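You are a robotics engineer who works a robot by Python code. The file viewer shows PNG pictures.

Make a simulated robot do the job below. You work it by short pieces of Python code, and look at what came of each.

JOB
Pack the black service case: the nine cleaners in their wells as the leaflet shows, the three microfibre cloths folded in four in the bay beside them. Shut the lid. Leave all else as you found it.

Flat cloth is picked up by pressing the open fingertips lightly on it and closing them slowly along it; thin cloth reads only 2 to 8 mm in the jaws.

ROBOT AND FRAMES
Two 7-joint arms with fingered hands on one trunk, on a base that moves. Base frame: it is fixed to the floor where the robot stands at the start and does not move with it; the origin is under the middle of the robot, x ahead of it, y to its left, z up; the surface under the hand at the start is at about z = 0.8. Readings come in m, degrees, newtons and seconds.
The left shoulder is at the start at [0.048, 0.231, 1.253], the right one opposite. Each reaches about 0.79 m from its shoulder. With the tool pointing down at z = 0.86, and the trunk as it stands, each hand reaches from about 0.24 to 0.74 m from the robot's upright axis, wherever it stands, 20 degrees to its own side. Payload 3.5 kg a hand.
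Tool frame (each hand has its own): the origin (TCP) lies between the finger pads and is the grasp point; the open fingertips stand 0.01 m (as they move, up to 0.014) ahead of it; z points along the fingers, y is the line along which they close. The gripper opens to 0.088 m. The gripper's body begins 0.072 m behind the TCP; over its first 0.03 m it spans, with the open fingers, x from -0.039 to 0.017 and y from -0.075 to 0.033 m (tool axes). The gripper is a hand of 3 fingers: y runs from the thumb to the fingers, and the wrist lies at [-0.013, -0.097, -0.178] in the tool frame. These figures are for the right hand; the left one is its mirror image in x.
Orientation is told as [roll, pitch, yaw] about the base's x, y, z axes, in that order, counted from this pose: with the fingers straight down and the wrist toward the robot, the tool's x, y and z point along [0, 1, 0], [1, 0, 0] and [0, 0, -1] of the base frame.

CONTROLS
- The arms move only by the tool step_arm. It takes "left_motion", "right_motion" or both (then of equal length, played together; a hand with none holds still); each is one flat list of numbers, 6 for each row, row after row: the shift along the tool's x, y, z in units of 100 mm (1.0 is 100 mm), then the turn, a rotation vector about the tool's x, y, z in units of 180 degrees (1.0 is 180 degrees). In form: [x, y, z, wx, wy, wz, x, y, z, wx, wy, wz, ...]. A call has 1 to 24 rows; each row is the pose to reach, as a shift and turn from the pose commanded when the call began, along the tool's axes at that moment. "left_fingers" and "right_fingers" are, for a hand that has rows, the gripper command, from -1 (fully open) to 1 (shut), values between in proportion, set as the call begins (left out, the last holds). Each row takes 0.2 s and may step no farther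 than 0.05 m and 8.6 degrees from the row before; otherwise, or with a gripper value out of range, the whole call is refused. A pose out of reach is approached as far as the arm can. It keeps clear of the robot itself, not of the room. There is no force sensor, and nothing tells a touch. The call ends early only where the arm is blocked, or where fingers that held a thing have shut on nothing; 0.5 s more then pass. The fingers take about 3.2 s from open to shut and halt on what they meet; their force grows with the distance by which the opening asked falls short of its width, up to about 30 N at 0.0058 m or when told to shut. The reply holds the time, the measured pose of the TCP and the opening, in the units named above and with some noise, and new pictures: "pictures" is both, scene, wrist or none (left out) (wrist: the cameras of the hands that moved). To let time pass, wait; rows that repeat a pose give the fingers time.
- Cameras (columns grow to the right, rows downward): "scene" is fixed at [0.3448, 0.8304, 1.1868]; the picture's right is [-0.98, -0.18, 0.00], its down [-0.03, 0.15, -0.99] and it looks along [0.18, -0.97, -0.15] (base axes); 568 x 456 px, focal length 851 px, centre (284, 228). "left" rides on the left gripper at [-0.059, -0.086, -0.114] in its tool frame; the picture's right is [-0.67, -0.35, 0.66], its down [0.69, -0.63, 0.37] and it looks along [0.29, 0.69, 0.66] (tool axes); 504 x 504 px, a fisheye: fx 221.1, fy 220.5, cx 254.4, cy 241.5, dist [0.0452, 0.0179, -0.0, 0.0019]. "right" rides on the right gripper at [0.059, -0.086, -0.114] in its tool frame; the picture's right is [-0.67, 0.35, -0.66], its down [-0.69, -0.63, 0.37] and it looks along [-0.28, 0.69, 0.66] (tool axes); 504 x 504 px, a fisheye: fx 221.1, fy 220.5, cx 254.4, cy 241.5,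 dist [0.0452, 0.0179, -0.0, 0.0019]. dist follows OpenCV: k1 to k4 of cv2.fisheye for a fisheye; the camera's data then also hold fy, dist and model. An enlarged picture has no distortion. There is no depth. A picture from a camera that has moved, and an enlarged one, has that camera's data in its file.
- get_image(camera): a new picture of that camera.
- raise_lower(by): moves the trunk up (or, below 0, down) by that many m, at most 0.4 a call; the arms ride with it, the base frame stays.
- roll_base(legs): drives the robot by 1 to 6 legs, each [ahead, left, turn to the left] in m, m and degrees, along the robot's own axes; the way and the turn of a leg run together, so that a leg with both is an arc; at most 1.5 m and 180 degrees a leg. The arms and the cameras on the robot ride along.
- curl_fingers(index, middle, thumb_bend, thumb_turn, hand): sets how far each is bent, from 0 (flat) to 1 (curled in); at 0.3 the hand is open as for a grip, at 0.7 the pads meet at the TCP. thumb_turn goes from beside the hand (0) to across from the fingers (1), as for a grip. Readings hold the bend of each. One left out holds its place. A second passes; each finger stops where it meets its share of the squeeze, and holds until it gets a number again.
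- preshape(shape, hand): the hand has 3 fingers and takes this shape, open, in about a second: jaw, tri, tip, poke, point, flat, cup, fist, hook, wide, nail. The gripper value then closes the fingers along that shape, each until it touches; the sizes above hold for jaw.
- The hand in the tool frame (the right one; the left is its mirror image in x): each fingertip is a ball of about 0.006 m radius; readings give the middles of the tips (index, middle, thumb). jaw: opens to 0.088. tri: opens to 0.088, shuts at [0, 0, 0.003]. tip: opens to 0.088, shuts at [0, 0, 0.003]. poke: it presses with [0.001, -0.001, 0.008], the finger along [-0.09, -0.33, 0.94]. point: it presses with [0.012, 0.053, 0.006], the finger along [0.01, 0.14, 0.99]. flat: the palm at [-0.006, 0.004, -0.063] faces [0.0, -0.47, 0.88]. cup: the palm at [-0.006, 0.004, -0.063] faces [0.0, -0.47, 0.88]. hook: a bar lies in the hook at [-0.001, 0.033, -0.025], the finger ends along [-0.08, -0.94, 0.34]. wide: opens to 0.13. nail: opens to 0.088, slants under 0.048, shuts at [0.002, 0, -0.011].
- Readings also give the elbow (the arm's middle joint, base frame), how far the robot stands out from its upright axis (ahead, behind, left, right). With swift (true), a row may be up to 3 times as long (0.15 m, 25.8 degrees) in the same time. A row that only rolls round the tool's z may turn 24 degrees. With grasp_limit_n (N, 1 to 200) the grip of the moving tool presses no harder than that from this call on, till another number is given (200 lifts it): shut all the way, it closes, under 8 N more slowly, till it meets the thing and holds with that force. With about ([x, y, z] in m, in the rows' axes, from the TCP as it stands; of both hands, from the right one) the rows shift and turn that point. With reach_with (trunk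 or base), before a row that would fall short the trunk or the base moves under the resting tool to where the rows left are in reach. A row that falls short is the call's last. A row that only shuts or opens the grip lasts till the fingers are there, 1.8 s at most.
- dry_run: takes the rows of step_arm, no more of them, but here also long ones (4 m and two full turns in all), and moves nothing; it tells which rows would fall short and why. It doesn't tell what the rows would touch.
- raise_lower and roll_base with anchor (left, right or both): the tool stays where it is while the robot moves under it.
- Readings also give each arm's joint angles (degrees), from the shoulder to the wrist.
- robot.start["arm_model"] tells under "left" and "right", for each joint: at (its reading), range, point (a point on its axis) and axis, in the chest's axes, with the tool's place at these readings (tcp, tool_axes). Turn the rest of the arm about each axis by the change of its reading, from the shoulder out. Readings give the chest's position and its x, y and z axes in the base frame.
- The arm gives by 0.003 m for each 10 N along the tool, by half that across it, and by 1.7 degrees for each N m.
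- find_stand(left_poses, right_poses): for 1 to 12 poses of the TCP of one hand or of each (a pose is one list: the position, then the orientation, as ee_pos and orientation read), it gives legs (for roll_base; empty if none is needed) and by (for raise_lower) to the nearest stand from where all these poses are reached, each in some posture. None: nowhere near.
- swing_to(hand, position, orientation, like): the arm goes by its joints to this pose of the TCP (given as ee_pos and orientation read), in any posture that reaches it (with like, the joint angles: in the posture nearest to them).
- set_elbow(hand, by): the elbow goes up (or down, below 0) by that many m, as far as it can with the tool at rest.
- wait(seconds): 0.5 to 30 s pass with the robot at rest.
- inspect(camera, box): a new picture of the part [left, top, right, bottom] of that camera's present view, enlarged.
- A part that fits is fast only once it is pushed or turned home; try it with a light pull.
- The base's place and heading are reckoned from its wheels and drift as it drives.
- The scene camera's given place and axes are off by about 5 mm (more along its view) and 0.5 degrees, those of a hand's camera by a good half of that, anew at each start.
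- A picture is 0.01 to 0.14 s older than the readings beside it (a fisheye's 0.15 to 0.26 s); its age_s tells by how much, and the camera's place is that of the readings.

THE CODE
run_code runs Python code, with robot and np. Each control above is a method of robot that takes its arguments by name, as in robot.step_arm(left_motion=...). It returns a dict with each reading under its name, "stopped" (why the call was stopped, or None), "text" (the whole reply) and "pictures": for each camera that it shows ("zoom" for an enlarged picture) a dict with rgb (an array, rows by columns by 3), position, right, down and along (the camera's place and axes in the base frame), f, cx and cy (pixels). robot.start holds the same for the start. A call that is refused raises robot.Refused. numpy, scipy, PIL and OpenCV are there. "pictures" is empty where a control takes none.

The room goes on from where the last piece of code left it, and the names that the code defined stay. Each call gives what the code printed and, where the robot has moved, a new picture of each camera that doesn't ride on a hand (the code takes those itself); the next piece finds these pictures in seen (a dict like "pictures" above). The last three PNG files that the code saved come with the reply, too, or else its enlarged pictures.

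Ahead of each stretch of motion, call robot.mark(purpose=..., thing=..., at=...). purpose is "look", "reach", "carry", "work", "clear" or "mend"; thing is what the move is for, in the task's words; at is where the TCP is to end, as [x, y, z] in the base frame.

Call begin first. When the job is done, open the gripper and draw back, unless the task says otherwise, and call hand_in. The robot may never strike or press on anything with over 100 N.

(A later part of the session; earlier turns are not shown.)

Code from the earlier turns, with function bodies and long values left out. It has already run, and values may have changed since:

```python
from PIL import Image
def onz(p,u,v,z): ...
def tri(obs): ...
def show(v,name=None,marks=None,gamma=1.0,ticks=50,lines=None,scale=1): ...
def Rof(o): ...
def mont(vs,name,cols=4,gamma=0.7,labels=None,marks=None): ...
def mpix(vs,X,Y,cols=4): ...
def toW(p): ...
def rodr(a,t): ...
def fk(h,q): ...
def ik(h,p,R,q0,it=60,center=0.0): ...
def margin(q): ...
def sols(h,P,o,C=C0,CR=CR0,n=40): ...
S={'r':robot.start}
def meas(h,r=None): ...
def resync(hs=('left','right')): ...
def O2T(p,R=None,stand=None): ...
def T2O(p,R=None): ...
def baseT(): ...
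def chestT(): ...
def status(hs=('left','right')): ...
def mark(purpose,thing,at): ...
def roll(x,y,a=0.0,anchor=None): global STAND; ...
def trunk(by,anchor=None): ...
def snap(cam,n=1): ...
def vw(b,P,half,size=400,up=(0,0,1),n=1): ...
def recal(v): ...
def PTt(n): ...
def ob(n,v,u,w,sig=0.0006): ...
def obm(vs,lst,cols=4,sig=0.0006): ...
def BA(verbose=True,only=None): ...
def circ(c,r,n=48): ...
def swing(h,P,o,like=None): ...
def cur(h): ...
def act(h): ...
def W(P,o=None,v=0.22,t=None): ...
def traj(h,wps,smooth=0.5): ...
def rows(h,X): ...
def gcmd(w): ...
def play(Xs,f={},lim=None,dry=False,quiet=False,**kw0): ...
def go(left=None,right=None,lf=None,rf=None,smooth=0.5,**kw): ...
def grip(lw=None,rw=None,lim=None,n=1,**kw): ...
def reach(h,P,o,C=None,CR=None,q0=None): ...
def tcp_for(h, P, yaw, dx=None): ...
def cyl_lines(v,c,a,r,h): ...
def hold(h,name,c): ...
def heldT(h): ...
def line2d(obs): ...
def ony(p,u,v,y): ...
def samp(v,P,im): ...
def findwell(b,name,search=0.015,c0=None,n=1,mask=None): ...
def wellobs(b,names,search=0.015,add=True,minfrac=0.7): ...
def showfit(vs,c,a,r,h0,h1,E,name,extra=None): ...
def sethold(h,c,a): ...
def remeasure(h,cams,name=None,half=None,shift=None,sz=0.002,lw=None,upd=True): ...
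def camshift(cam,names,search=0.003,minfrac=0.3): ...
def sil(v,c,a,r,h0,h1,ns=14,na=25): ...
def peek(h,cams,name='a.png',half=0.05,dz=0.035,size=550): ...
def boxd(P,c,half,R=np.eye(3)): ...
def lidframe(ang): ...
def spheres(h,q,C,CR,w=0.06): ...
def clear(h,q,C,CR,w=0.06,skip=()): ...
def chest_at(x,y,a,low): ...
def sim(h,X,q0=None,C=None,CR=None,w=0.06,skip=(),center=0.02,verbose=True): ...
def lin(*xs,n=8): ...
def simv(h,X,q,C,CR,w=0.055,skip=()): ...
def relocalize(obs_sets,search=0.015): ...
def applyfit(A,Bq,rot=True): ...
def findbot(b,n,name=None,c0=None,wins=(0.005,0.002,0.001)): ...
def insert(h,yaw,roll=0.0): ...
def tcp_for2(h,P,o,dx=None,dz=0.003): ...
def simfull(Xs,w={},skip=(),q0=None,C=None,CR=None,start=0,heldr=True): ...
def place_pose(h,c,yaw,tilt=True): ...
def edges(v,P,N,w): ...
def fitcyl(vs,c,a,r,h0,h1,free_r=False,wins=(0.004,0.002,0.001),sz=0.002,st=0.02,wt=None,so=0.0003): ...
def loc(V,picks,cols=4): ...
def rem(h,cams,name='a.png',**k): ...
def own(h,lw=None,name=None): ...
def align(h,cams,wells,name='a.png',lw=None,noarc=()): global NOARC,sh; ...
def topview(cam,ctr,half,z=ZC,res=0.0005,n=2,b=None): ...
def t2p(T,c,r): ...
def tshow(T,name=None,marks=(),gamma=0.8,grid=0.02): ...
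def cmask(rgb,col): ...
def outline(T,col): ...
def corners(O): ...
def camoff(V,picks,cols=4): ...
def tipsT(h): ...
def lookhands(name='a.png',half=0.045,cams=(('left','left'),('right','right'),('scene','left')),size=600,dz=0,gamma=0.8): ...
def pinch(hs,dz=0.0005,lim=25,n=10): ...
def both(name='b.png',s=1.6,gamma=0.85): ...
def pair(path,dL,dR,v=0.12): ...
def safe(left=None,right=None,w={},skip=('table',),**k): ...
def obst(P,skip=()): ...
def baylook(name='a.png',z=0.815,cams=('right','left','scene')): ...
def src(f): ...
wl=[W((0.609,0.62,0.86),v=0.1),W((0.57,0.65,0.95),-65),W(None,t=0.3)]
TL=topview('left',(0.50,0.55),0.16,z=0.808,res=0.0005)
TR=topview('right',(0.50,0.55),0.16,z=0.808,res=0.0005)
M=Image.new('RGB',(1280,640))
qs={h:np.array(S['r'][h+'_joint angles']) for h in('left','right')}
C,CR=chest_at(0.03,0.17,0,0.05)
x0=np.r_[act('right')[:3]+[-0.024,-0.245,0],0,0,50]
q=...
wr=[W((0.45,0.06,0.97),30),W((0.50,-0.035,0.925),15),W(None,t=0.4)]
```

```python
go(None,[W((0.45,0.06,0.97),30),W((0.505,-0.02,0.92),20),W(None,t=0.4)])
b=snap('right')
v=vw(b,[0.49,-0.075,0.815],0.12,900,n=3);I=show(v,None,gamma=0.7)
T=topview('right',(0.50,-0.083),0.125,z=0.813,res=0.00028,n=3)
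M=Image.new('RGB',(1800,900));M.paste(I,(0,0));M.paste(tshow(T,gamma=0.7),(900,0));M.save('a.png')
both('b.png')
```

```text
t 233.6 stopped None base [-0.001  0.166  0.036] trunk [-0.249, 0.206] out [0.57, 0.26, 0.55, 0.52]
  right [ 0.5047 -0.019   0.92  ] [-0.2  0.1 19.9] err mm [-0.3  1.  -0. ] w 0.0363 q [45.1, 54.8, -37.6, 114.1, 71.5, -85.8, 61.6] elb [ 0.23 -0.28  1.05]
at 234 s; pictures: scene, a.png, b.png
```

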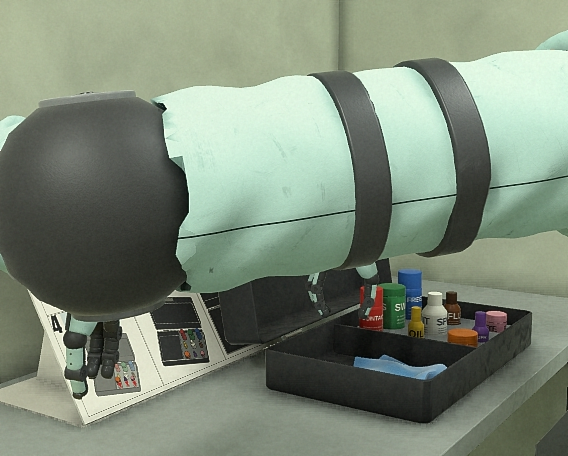

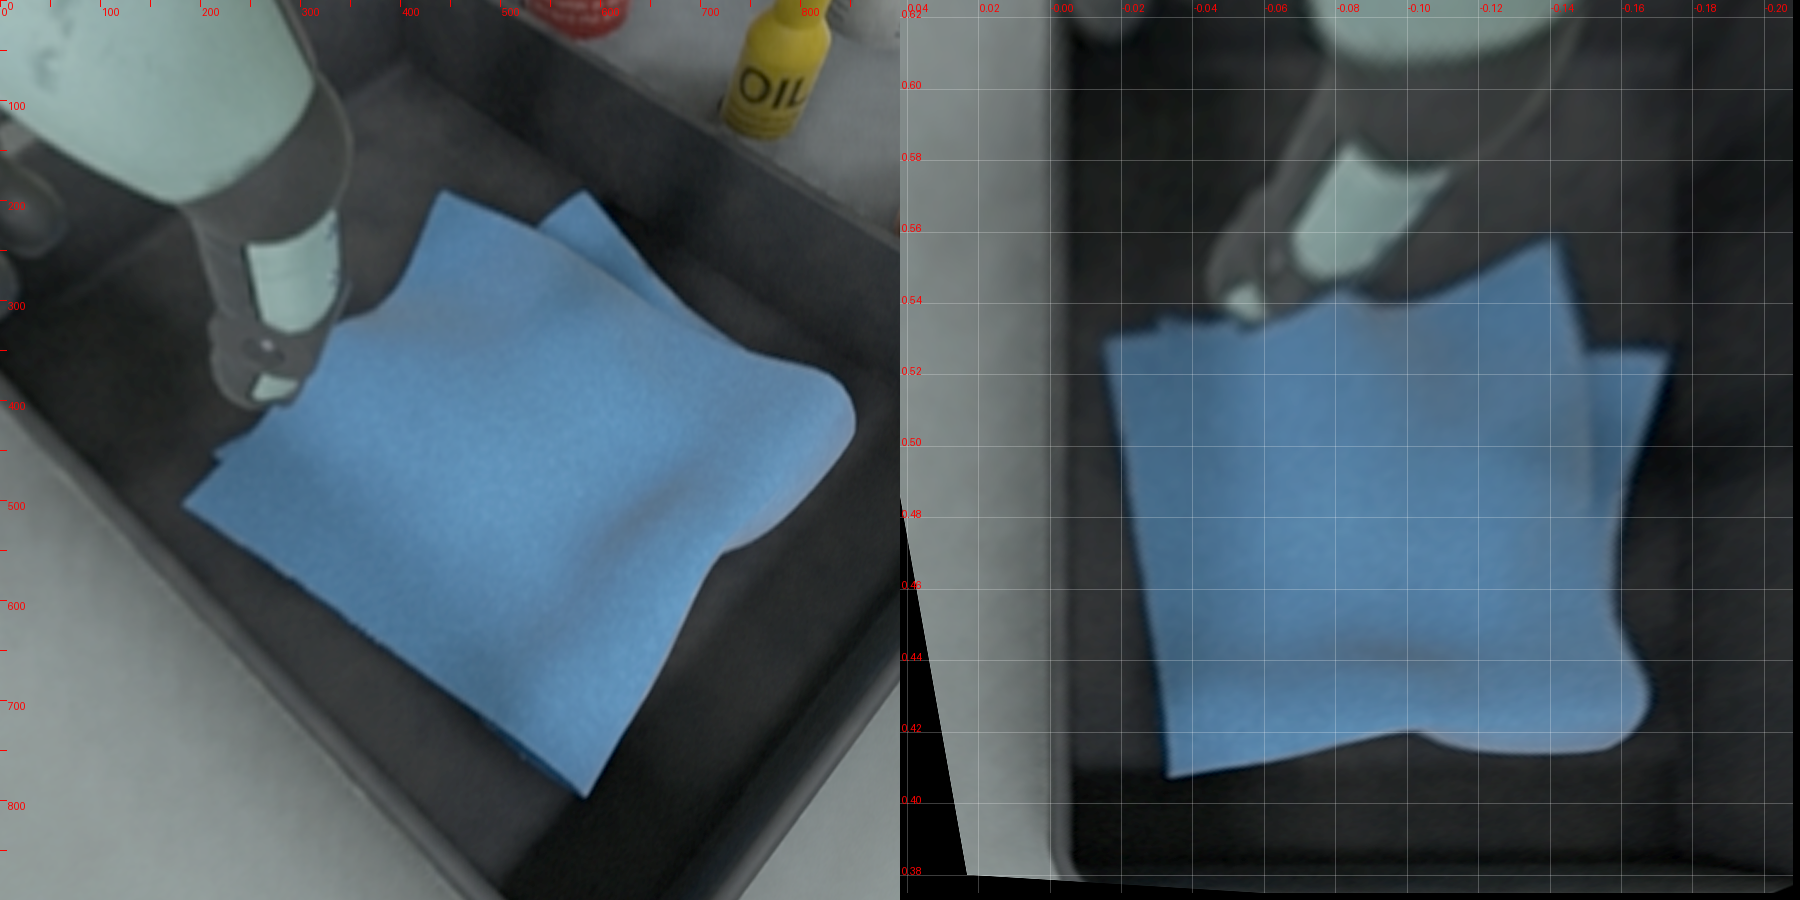

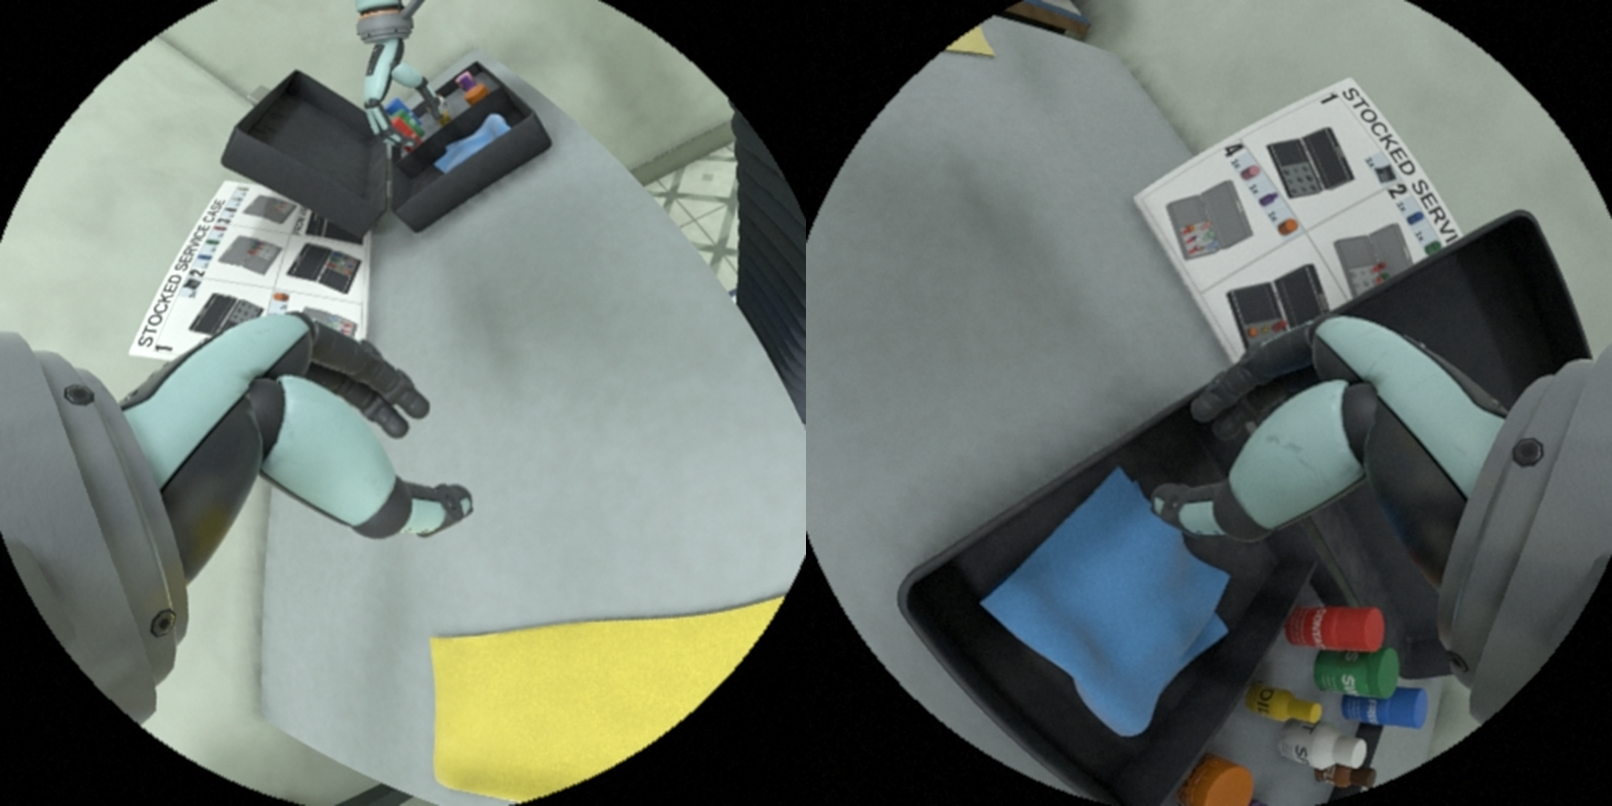

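```python
bl=snap('left');br=snap('right');bs=snap('scene')
V=[vw(bl,PTt('h1'),0.03,400,n=2),vw(bl,PTt('ltl'),0.04,400,n=2),vw(br,PTt('lbl'),0.03,400,n=2),vw(br,PTt('ltl'),0.04,400,n=2),
   vw(br,[0.535,-0.135,0.82],0.045,400,n=3),vw(bl,[0.535,-0.135,0.82],0.06,400,n=3),vw(bs,[0.535,-0.135,0.82],0.06,400,n=3),vw(bs,[0.48,-0.09,0.82],0.11,400,n=3)]
mont(V,'a.png',marks=[PTt('h1'),PTt('ltl'),PTt('lbl'),PTt('ltl'),None,None,None,None])
```

```text
at 234 s; pictures: a.png
```

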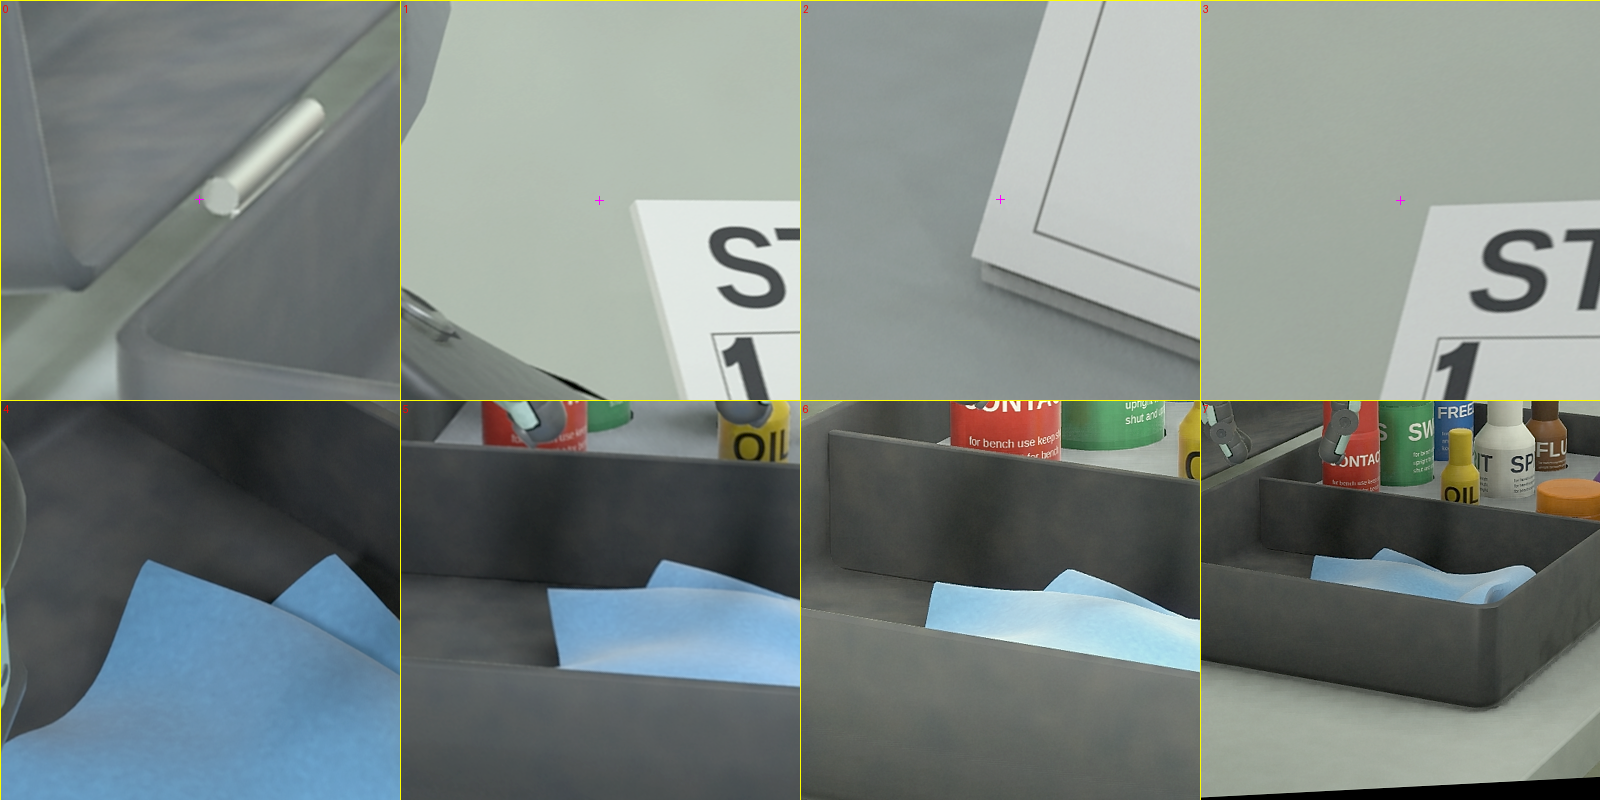

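```python
loc(V,[('h1',220,195),('ltl',637,200),('lbl',1035,232),('ltl',1432,206)])
bl=snap('left');br=snap('right');bs=snap('scene')
V=[vw(br,[0.535,-0.135,0.82],0.045,400,n=3),vw(bl,[0.535,-0.135,0.82],0.06,400,n=3),vw(bs,[0.535,-0.135,0.82],0.06,400,n=3),vw(br,[0.53,-0.02,0.815],0.035,400,n=3)]
mont(V,'a.png')
T=topview('right',(0.50,-0.083),0.125,z=0.815,res=0.00028,n=3);tshow(T,'b.png',gamma=0.7)
```

```text
stand corr [5.1 8.5] -0.16 resid mm [1.9 0.1 1.9 1.4] [ 0.001  0.176 -0.126]
at 234 s; pictures: a.png, b.png
```

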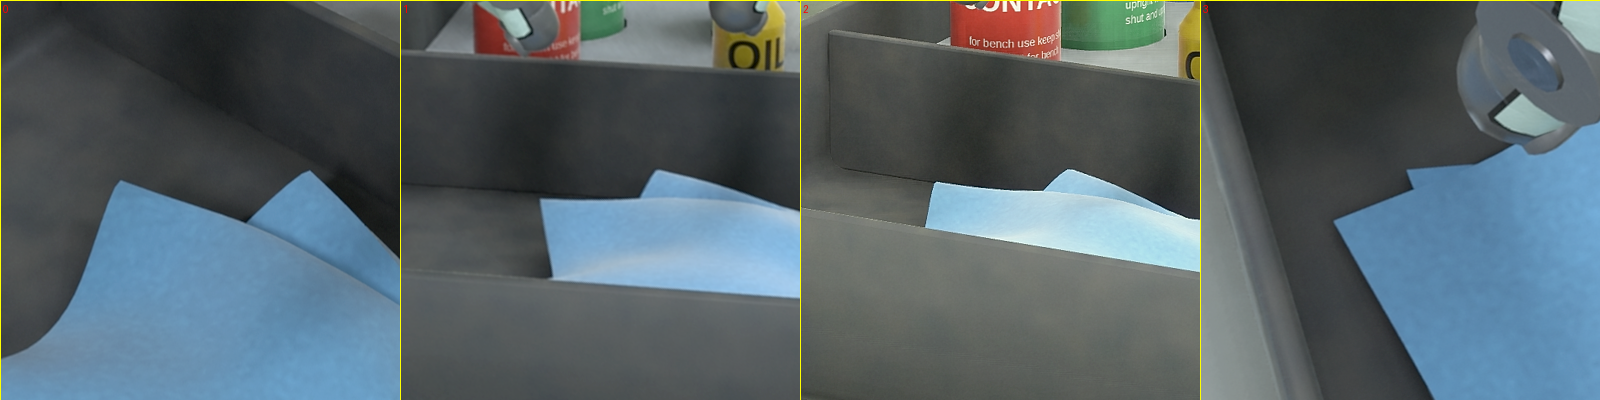

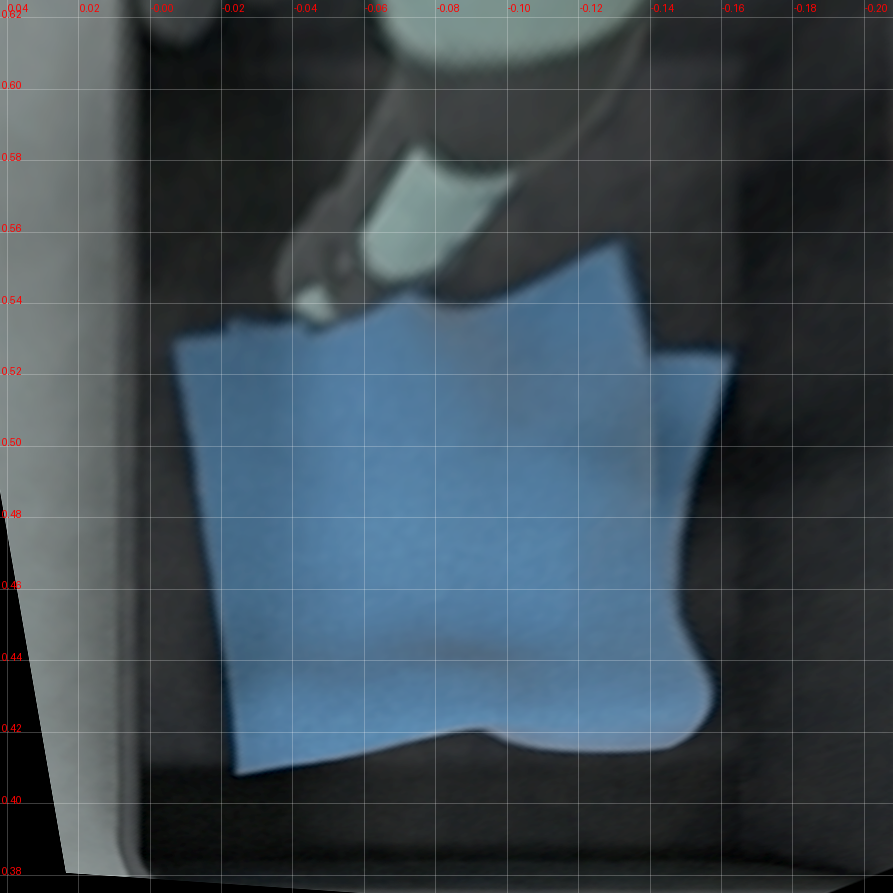

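```python
M1,r=tri([mpix(V,120,181),mpix(V,541,199),mpix(V,935,183)]);print('M1',M1.round(4),r)
M2,r=tri([mpix(V,309,171),mpix(V,657,171),mpix(V,1070,170)]);print('M2',M2.round(4),r)
print(onz(*mpix(V,1334,221),0.813),onz(*mpix(V,1406,171),0.81))
for yaw in (0,20,45,70,90):
    for P in ([0.54,-0.115,0.816],):
        print(yaw);sim('right',lin([0.505,-0.01,0.92,20],[P[0],P[1],0.90,yaw],[*P,yaw]),w=0.036,skip=('table',))
```

```text
M1 [ 0.5508 -0.1247  0.8245] [0.0009, 0.0011, 0.0015]
M2 [ 0.5202 -0.1538  0.8247] [0.0012, 0.0015, 0.0018]
[ 0.5304 -0.008   0.813 ] [ 0.5383 -0.0237  0.81  ]
0
right q [ 34.  53. -36.  97.  54. -70.  62.] err 0.0 margin 30 elbow [ 0.2  -0.27  1.01] [(-0.004, 'case', 'fing', [0.54, -0.12, 0.82]), (0.034, 'yellow', 'flange', [0.54, -0.12, 0.84]), (0.035, 'lid', 'fing', [0.54, -0.12, 0.83])]
20
right q [ 34.  55. -34.  92.  68. -60.  29.] err 0.0 margin 30 elbow [ 0.19 -0.28  1.02] [(-0.004, 'case', 'fing', [0.54, -0.12, 0.82]), (0.017, 'yellow', 'flange', [0.54, -0.12, 0.82]), (0.037, 'lid', 'fing', [0.54, -0.12, 0.83])]
45
right q [ 36.  53. -31.  82.  94. -63. -12.] err 0.0002 margin 30 elbow [ 0.21 -0.27  1.02] [(-0.004, 'case', 'fing', [0.54, -0.12, 0.82]), (0.009, 'yellow', 'flange', [0.54, -0.12, 0.82]), (0.023, 'red', 'flange', [0.54, -0.12, 0.84])]
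70
right q [ 43.  49. -32.  68. 115. -80. -42.] err 0.0002 margin 30 elbow [ 0.24 -0.25  1.03] [(-0.004, 'case', 'fing', [0.54, -0.12, 0.82]), (0.003, 'red', 'flange', [0.54, -0.12, 0.83]), (0.009, 'yellow', 'flange', [0.54, -0.12, 0.82])]
90
right q [ 50.  45. -35.  54. 126. -96. -58.] err 0.0001 margin 30 elbow [ 0.27 -0.23  1.04] [(-0.006, 'red', 'flange', [0.54, -0.12, 0.82]), (-0.004, 'case', 'fing', [0.54, -0.12, 0.82]), (0.018, 'yellow', 'flange', [0.54, -0.12, 0.82])]
at 234 s; pictures: none, as the robot has not moved
```

```python
for o in ([0,0,-20],[0,8,-20],[0,8,-30],[0,8,-40],[0,0,-40]):
    print(o,Rof(o)[:,1].round(2));q=sim('right',lin([0.505,-0.01,0.92,20],[0.54,-0.115,0.89,*o],[0.54,-0.115,0.82,*o]),w=0.044,skip=('table',))
q=sim('right',lin([0.505,-0.01,0.92,20],[0.54,-0.115,0.89,0,8,-25],[0.54,-0.115,0.82,0,8,-25]),w=0.044,skip=('table',))
q=sim('right',lin([0.54,-0.115,0.82,0,8,-25],[0.50,-0.10,0.93,0,0,-10],[0.45,-0.08,1.08,0,-10,10],[0.44,0.0,1.15,0,-20,25],[0.42,0.17,1.14,0,-20,30]),q0=q,w=0.01,skip=('table',))
q=sim('right',lin([0.42,0.17,1.14,0,-20,30],[0.42,0.17,1.08,0,-10,30],[0.65,0.17,0.83,0,0,20]),q0=q,w=0.01,skip=('table',))
```

```text
[0, 0, -20] [ 0.94 -0.34  0.  ]
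right q [ 37.  51. -39.  98.  50. -87.  91.] err 0.0002 margin 30 elbow [ 0.21 -0.26  1.01] [(-0.0, 'case', 'fing', [0.54, -0.12, 0.82]), (0.033, 'lid', 'fing', [0.54, -0.12, 0.83]), (0.051, 'red', 'fing', [0.54, -0.12, 0.89])]
[0, 8, -20] [ 0.93 -0.34 -0.14]
right q [ 41.  51. -40.  93.  62. -89.  88.] err 0.0002 margin 30 elbow [ 0.23 -0.26  1.02] [(-0.004, 'case', 'fing', [0.54, -0.12, 0.82]), (0.029, 'lid', 'fing', [0.54, -0.12, 0.84]), (0.045, 'yellow', 'flange', [0.54, -0.12, 0.84])]
[0, 8, -30] [ 0.86 -0.5  -0.14]
right q [ 43.  49. -41.  92.  62. -96. 101.] err 0.0001 margin 30 elbow [ 0.23 -0.25  1.02] [(-0.004, 'case', 'fing', [0.54, -0.12, 0.82]), (0.032, 'lid', 'fing', [0.54, -0.12, 0.84]), (0.042, 'red', 'knuck', [0.54, -0.12, 0.89])]
[0, 8, -40] [ 0.76 -0.64 -0.14]
right q [  44.   48.  -42.   91.   63. -103.  113.] err 0.0001 margin 30 elbow [ 0.24 -0.24  1.02] [(-0.004, 'case', 'fing', [0.54, -0.12, 0.82]), (0.036, 'lid', 'fing', [0.54, -0.12, 0.84]), (0.037, 'red', 'fing', [0.54, -0.12, 0.89])]
[0, 0, -40] [ 0.77 -0.64  0.  ]
right q [  41.   46.  -42.   95.   53. -105.  117.] err 0.0001 margin 30 elbow [ 0.23 -0.24  1.01] [(0.0, 'case', 'fing', [0.54, -0.12, 0.82]), (0.039, 'lid', 'fing', [0.54, -0.12, 0.83]), (0.04, 'red', 'fing', [0.54, -0.12, 0.89])]
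right q [ 42.  50. -41.  93.  62. -93.  94.] err 0.0002 margin 30 elbow [ 0.23 -0.26  1.02] [(-0.004, 'case', 'fing', [0.54, -0.12, 0.82]), (0.03, 'lid', 'fing', [0.54, -0.12, 0.84]), (0.044, 'red', 'knuck', [0.54, -0.12, 0.89])]
right q [  82.   46.  -45.  134.   83. -107.  100.] err 0.0002 margin 6 elbow [ 0.34 -0.18  1.17] [(-0.002, 'case', 'fing', [0.54, -0.12, 0.82]), (0.034, 'lid', 'knuck', [0.54, -0.12, 0.82]), (0.044, 'red', 'knuck', [0.54, -0.12, 0.82])]
right q [ 71.  14. -57.  48.  59. -58.  45.] err 0.0001 margin 10 elbow [ 0.34 -0.05  1.06] [(0.042, 'leaflet', 'fing', [0.65, 0.17, 0.83]), (0.095, 'lid', 'wrist', [0.65, 0.17, 0.83]), (0.106, 'yellow', 'elbow', [0.55, 0.17, 0.94])]
at 234 s; pictures: none, as the robot has not moved
```

```python
mark('mend','blue microfibre cloth',(0.540,-0.119,0.8195))
o=(0,8,-28)
go(None,[W((0.535,-0.105,0.885),o),W((0.540,-0.119,0.862),o,v=0.12),W((0.540,-0.119,0.842),o,v=0.08),W(None,t=0.4)],rf=0.042)
bl=snap('left');br=snap('right');bs=snap('scene')
tp=tipsT('right');print(tp.round(4))
V=[vw(br,[0.54,-0.12,0.825],0.055,600,n=2),vw(bl,[0.54,-0.12,0.835],0.06,600,n=2),vw(bs,[0.54,-0.12,0.835],0.06,600,n=2)]
mk=np.vstack([tp,M1,M2,tp-[0,0,0.0225]])
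mont(V,'a.png',cols=3,marks=[mk]*3)
```

```text
t 236.3 stopped None base [ 0.001  0.176 -0.126] trunk [-0.249, 0.206] out [0.6, 0.26, 0.55, 0.52]
  right [ 0.54   -0.1179  0.8424] [ -0.2   8.  -27.7] err mm [-0.   1.1  0.4] w 0.041 q [43.6, 51.7, -40.0, 95.5, 65.5, -98.8, 99.5] elb [ 0.23 -0.26  1.03]
[[ 0.5649 -0.1251  0.8357]
 [ 0.5591 -0.1383  0.8357]
 [ 0.5168 -0.1047  0.8437]]
at 236 s; pictures: scene, a.png
```

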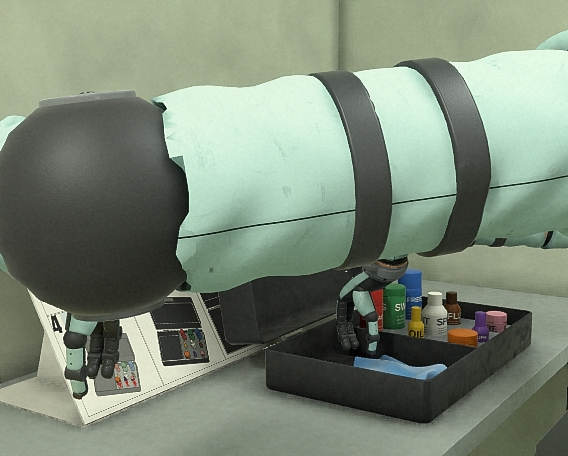

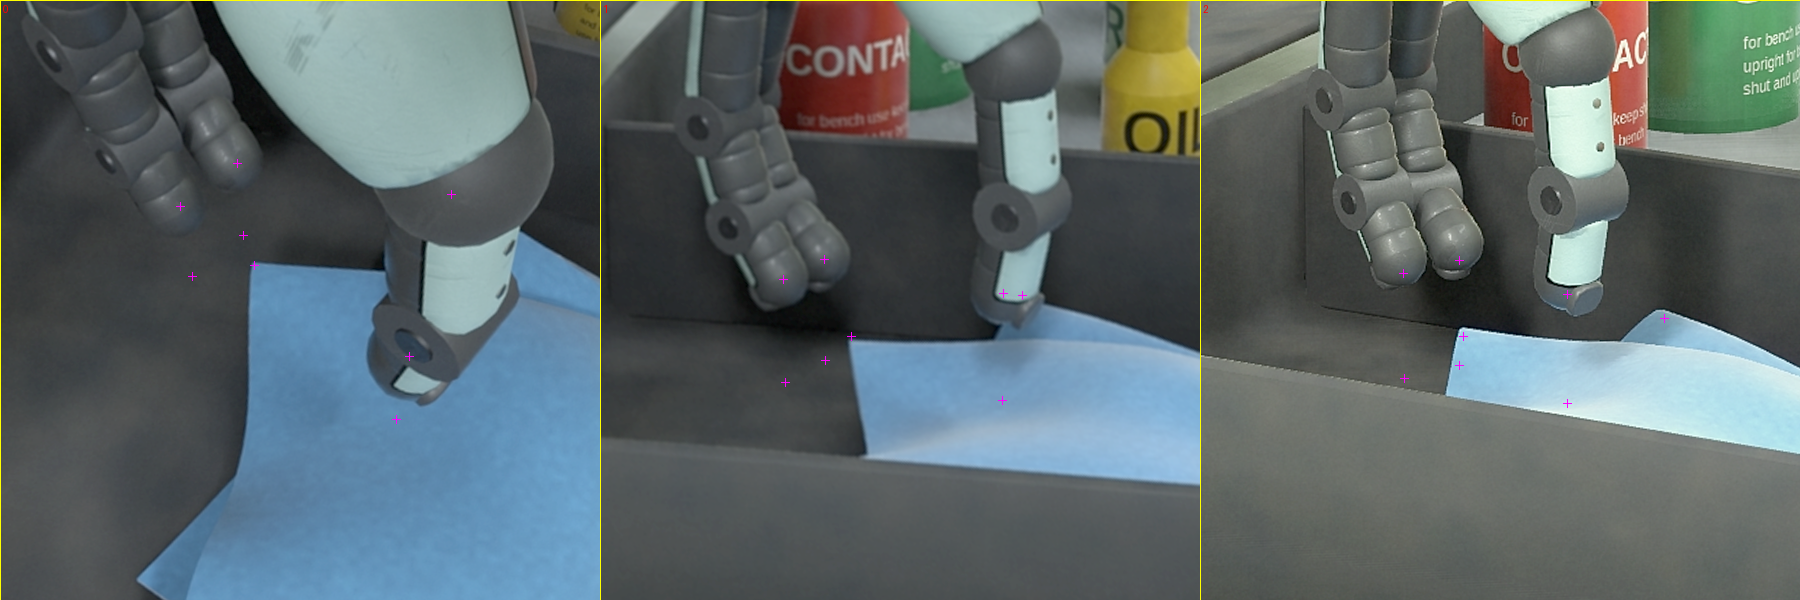

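```python
go(None,[W((0.540,-0.119,0.8205),o,v=0.04),W(None,t=0.3)])
def look3(P,half=0.055,name='a.png',mk=None,cams=('right','left','scene'),size=600):
    global V
    V=[vw(snap(c),P,half,size,n=2) for c in cams];mont(V,name,cols=len(cams),marks=None if mk is None else [mk]*len(cams))
look3([0.54,-0.12,0.825])
```

```text
t 237.8 stopped None base [ 0.001  0.176 -0.126] trunk [-0.249, 0.206] out [0.6, 0.26, 0.55, 0.51]
  right [ 0.5402 -0.1174  0.8204] [ -0.2   8.  -27.7] err mm [ 0.2  1.6 -0.1] w 0.041 q [42.4, 50.2, -41.0, 93.2, 62.1, -95.3, 98.1] elb [ 0.23 -0.26  1.02]
at 238 s; pictures: scene, a.png
```

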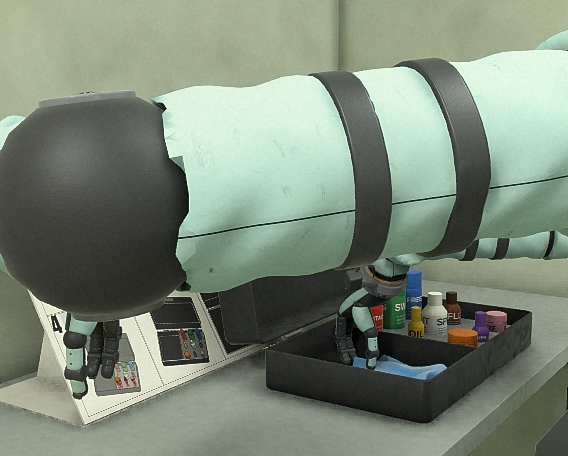

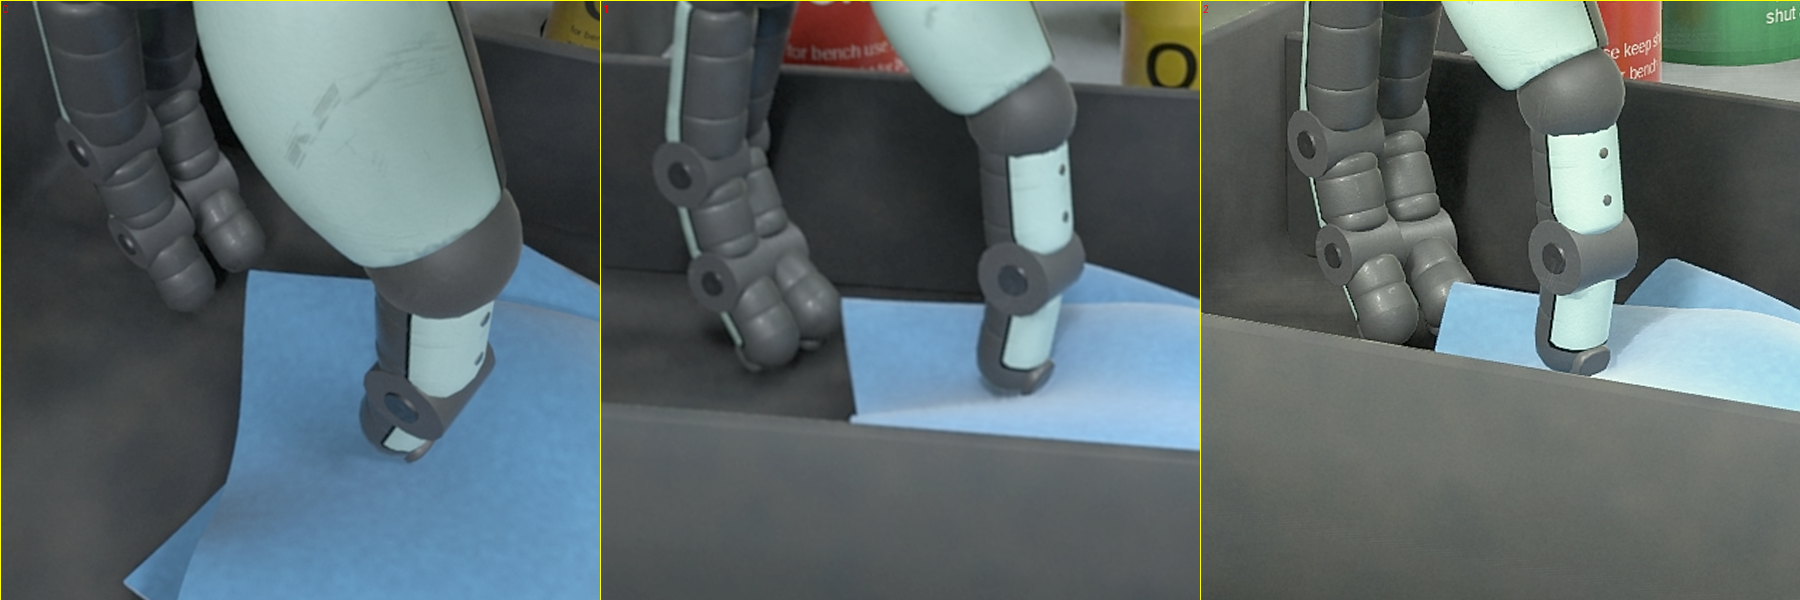

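```python
pinch(['right'],dz=-0.001)
look3([0.54,-0.12,0.825],name='b.png')
mark('mend','blue microfibre cloth',(0.52,-0.112,0.875))
go(None,[W((0.52,-0.112,0.875),(0,4,-24),v=0.07),W(None,t=0.3)])
look3([0.50,-0.10,0.845],half=0.10)
```

```text
t 242.2 stopped None base [ 0.001  0.176 -0.126] trunk [-0.249, 0.206] out [0.59, 0.26, 0.55, 0.51]
  right [ 0.5404 -0.1178  0.8201] [ -0.2   8.  -27.7] err mm [0.4 1.2 0.6] w 0.0 q [42.4, 50.2, -41.0, 93.1, 62.0, -95.2, 98.0] elb [ 0.23 -0.26  1.02]
[[[0.0047, -0.0034, 0.001], [-0.011, 0.0036, 0.0055], [-0.0025, 0.0004, 0.002]]]
t 243.9 stopped None base [ 0.001  0.176 -0.126] trunk [-0.249, 0.206] out [0.56, 0.26, 0.55, 0.53]
  right [ 0.52   -0.1108  0.8752] [ -0.3   4.  -24. ] err mm [-0.   1.2  0.2] w 0.0 q [41.9, 55.8, -38.4, 106.5, 66.1, -102.7, 102.6] elb [ 0.22 -0.28  1.04]
at 244 s; pictures: scene, b.png, a.png
```

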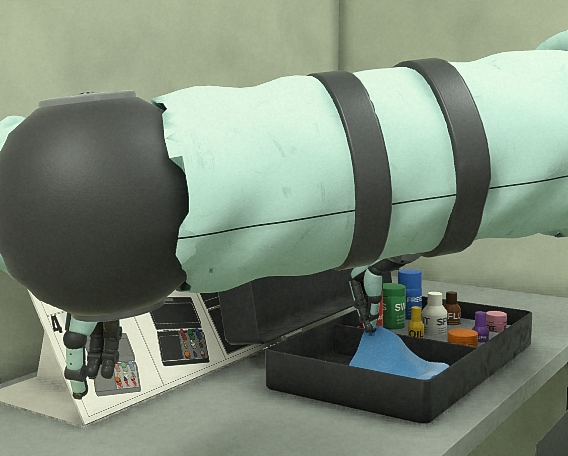

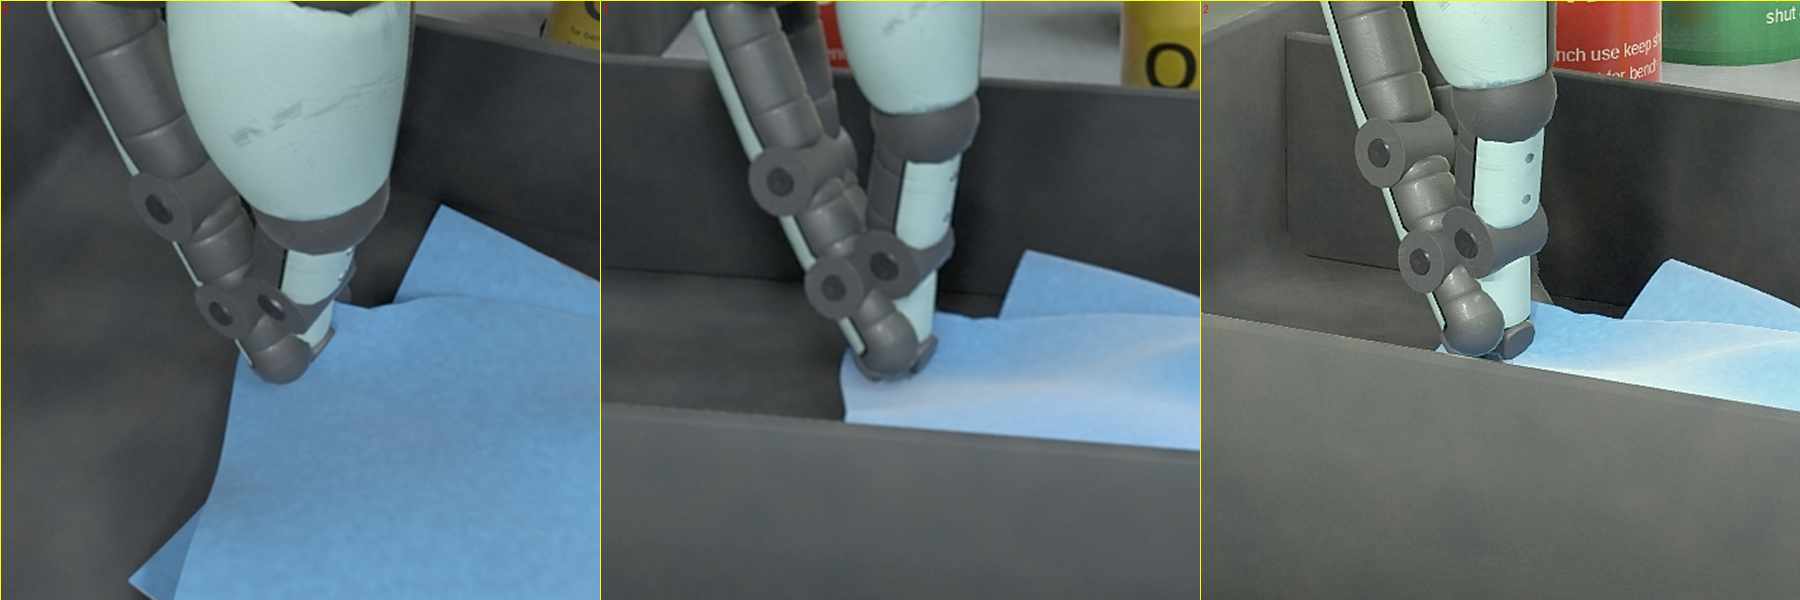

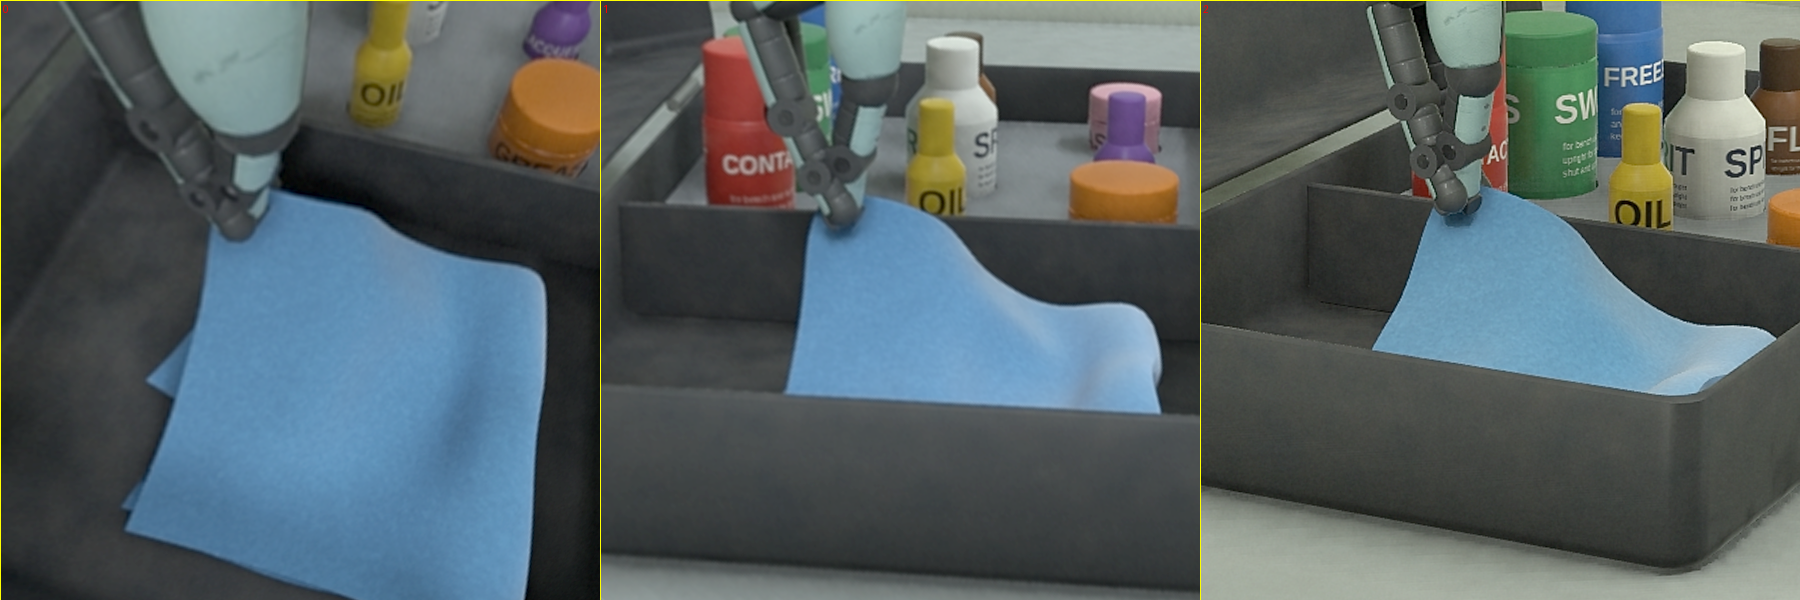

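```python
wr=[W((0.48,-0.10,0.95),(0,0,-15),v=0.14),W((0.475,-0.085,1.08),(0,0,0),v=0.16),W((0.48,-0.06,1.17),(0,-5,8),v=0.16),W(None,t=0.3)]
q=safe(None,wr)
simfull({'right':lin([0.48,-0.06,1.17,0,-5,8],[0.46,0.10,1.17,0,-5,15],[0.42,0.15,1.10,0,0,15],[0.64,0.15,0.83,0,0,10])},q0=q,skip=('table',))
```

```text
14 rows err 0.0001 margin 20 [(0.037, 'r', 'case', 'fing', 0), (0.055, 'r', 'red', 'fing', 0), (0.056, 'r', 'yellow', 'palm', 0), (0.063, 'r', 'lid', 'fing', 0), (0.083, 'r', 'orange', 'palm', 0)] {'right': [69.0, 72.0, -24.0, 119.0, 110.0, -114.0, 85.0]}
24 rows err 0.0002 margin 20 [(0.037, 'r', 'leaflet', 'fing', 23), (0.089, 'r', 'lid', 'flange', 23), (0.107, 'r', 'purple', 'elbow', 21), (0.108, 'r', 'yellow', 'elbow', 20), (0.112, 'r', 'case', 'flange', 23)] {'right': [67.0, 18.0, -56.0, 57.0, 52.0, -67.0, 63.0]}
at 244 s; pictures: none, as the robot has not moved
```

```python
mark('mend','blue microfibre cloth',(0.47,0.08,1.17))
wr=[W((0.48,-0.10,0.95),(0,0,-15),v=0.14),W((0.475,-0.085,1.08),(0,0,0),v=0.16),W((0.48,-0.065,1.175),(0,-5,8),v=0.16),W((0.47,0.06,1.175),(0,-5,12),v=0.14),W(None,t=0.6)]
go(None,wr)
look3([0.47,0.06,1.03],half=0.19,cams=('right','left','scene'))
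both('b.png')
```

```text
t 248.0 stopped None base [ 0.001  0.176 -0.126] trunk [-0.249, 0.206] out [0.56, 0.26, 0.55, 0.47]
  right [0.4702 0.062  1.1748] [-0.2 -4.9 11.8] err mm [ 0.2  2.  -0.2] w 0.0 q [86.7, 56.7, -39.5, 118.9, 110.6, -121.8, 103.4] elb [ 0.31 -0.23  1.22]
at 250 s; pictures: scene, a.png, b.png
```

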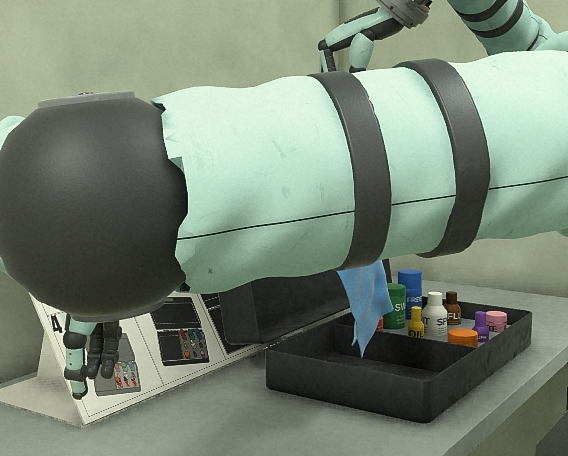

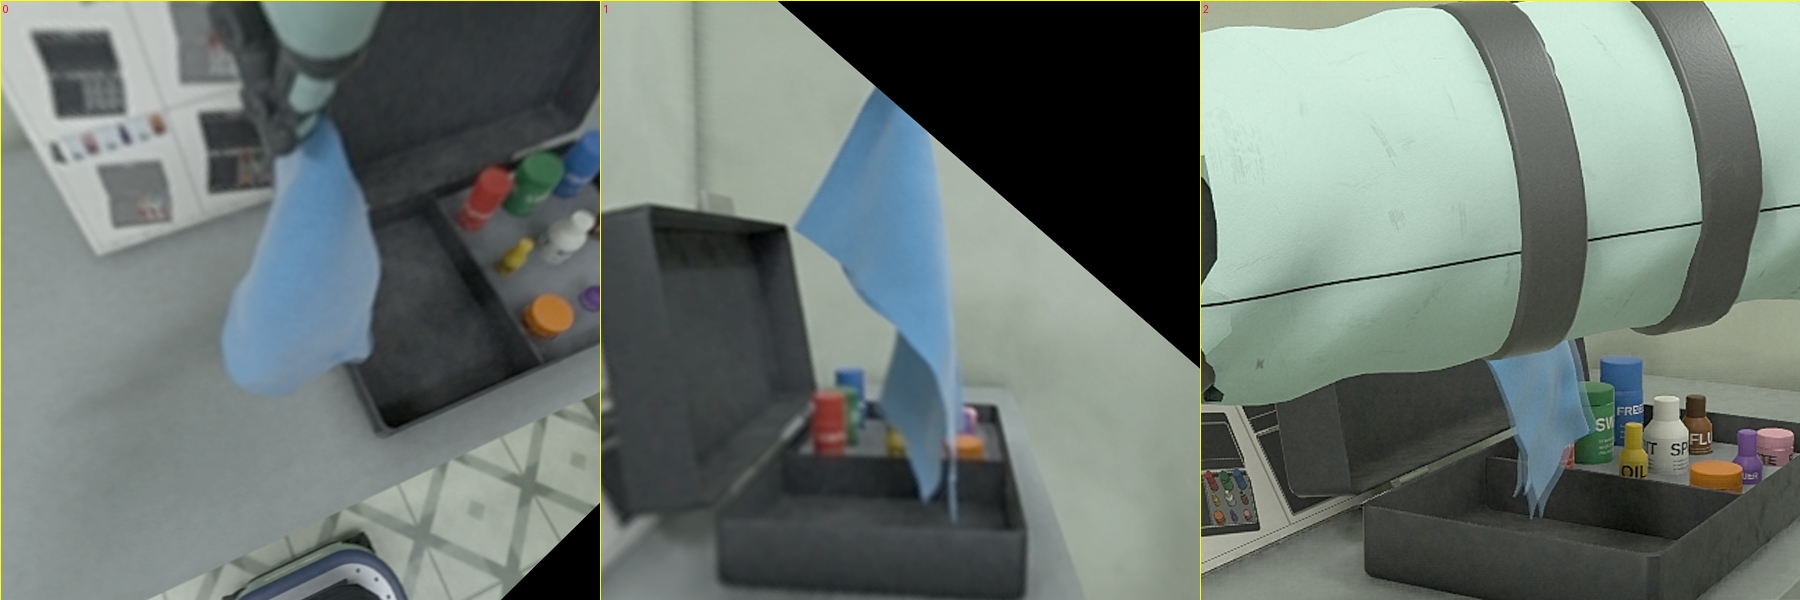

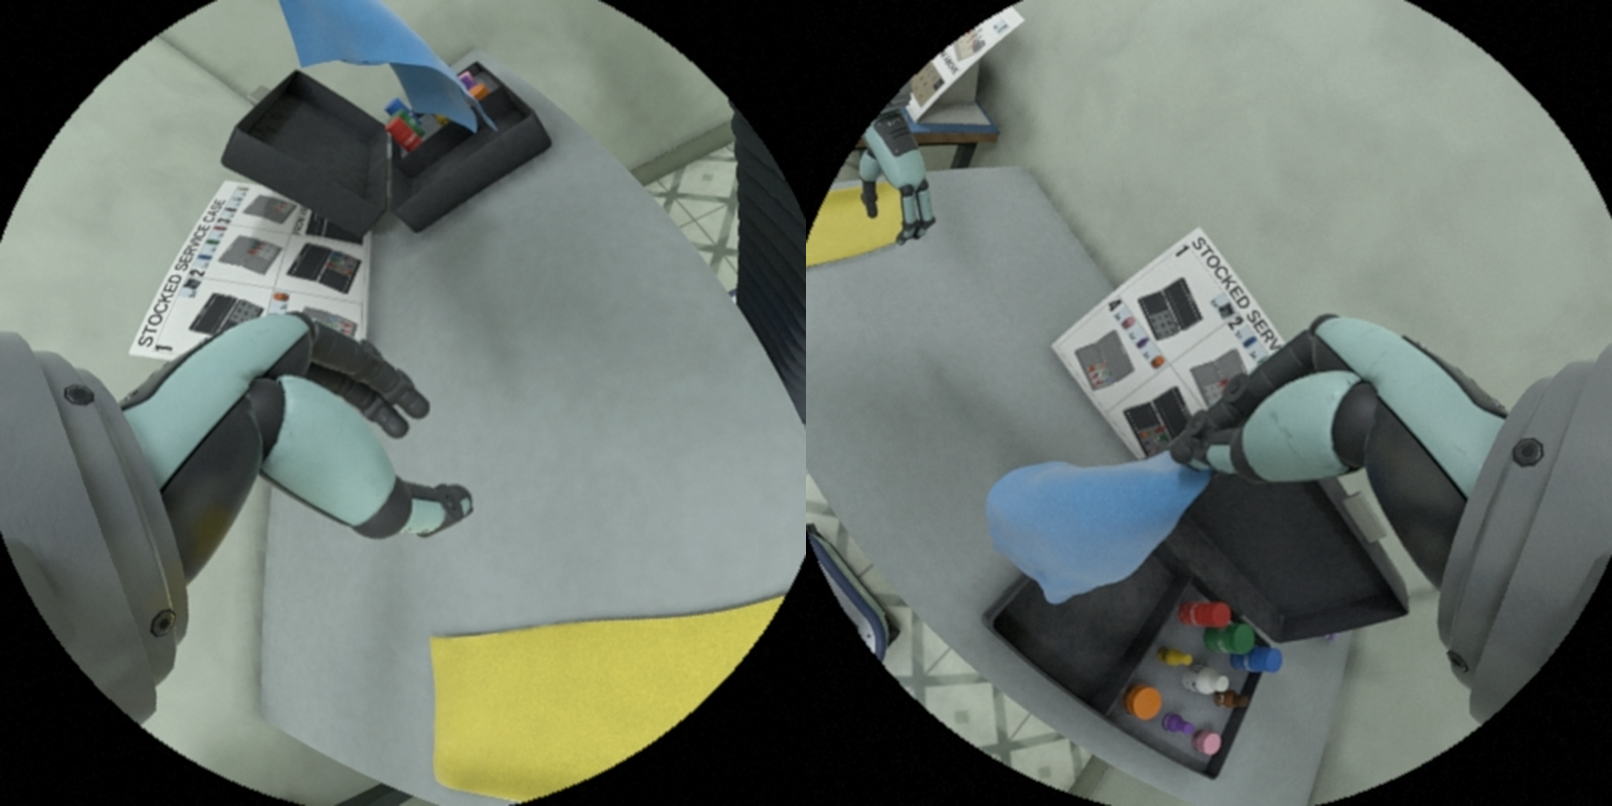

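```python
bl=snap('left');br=snap('right');bs=snap('scene')
V=[vw(bl,[0.47,0.08,0.92],0.07,600,n=1),vw(bs,[0.47,0.08,0.92],0.07,600,n=1),vw(bl,[0.50,0.09,1.06],0.08,600,n=1),vw(br,[0.46,0.08,1.05],0.10,600,n=1),vw(bl,[0.47,0.08,1.01],0.16,600,n=1)]
mont(V,'a.png',cols=3)
```

```text
at 254 s; pictures: a.png
```

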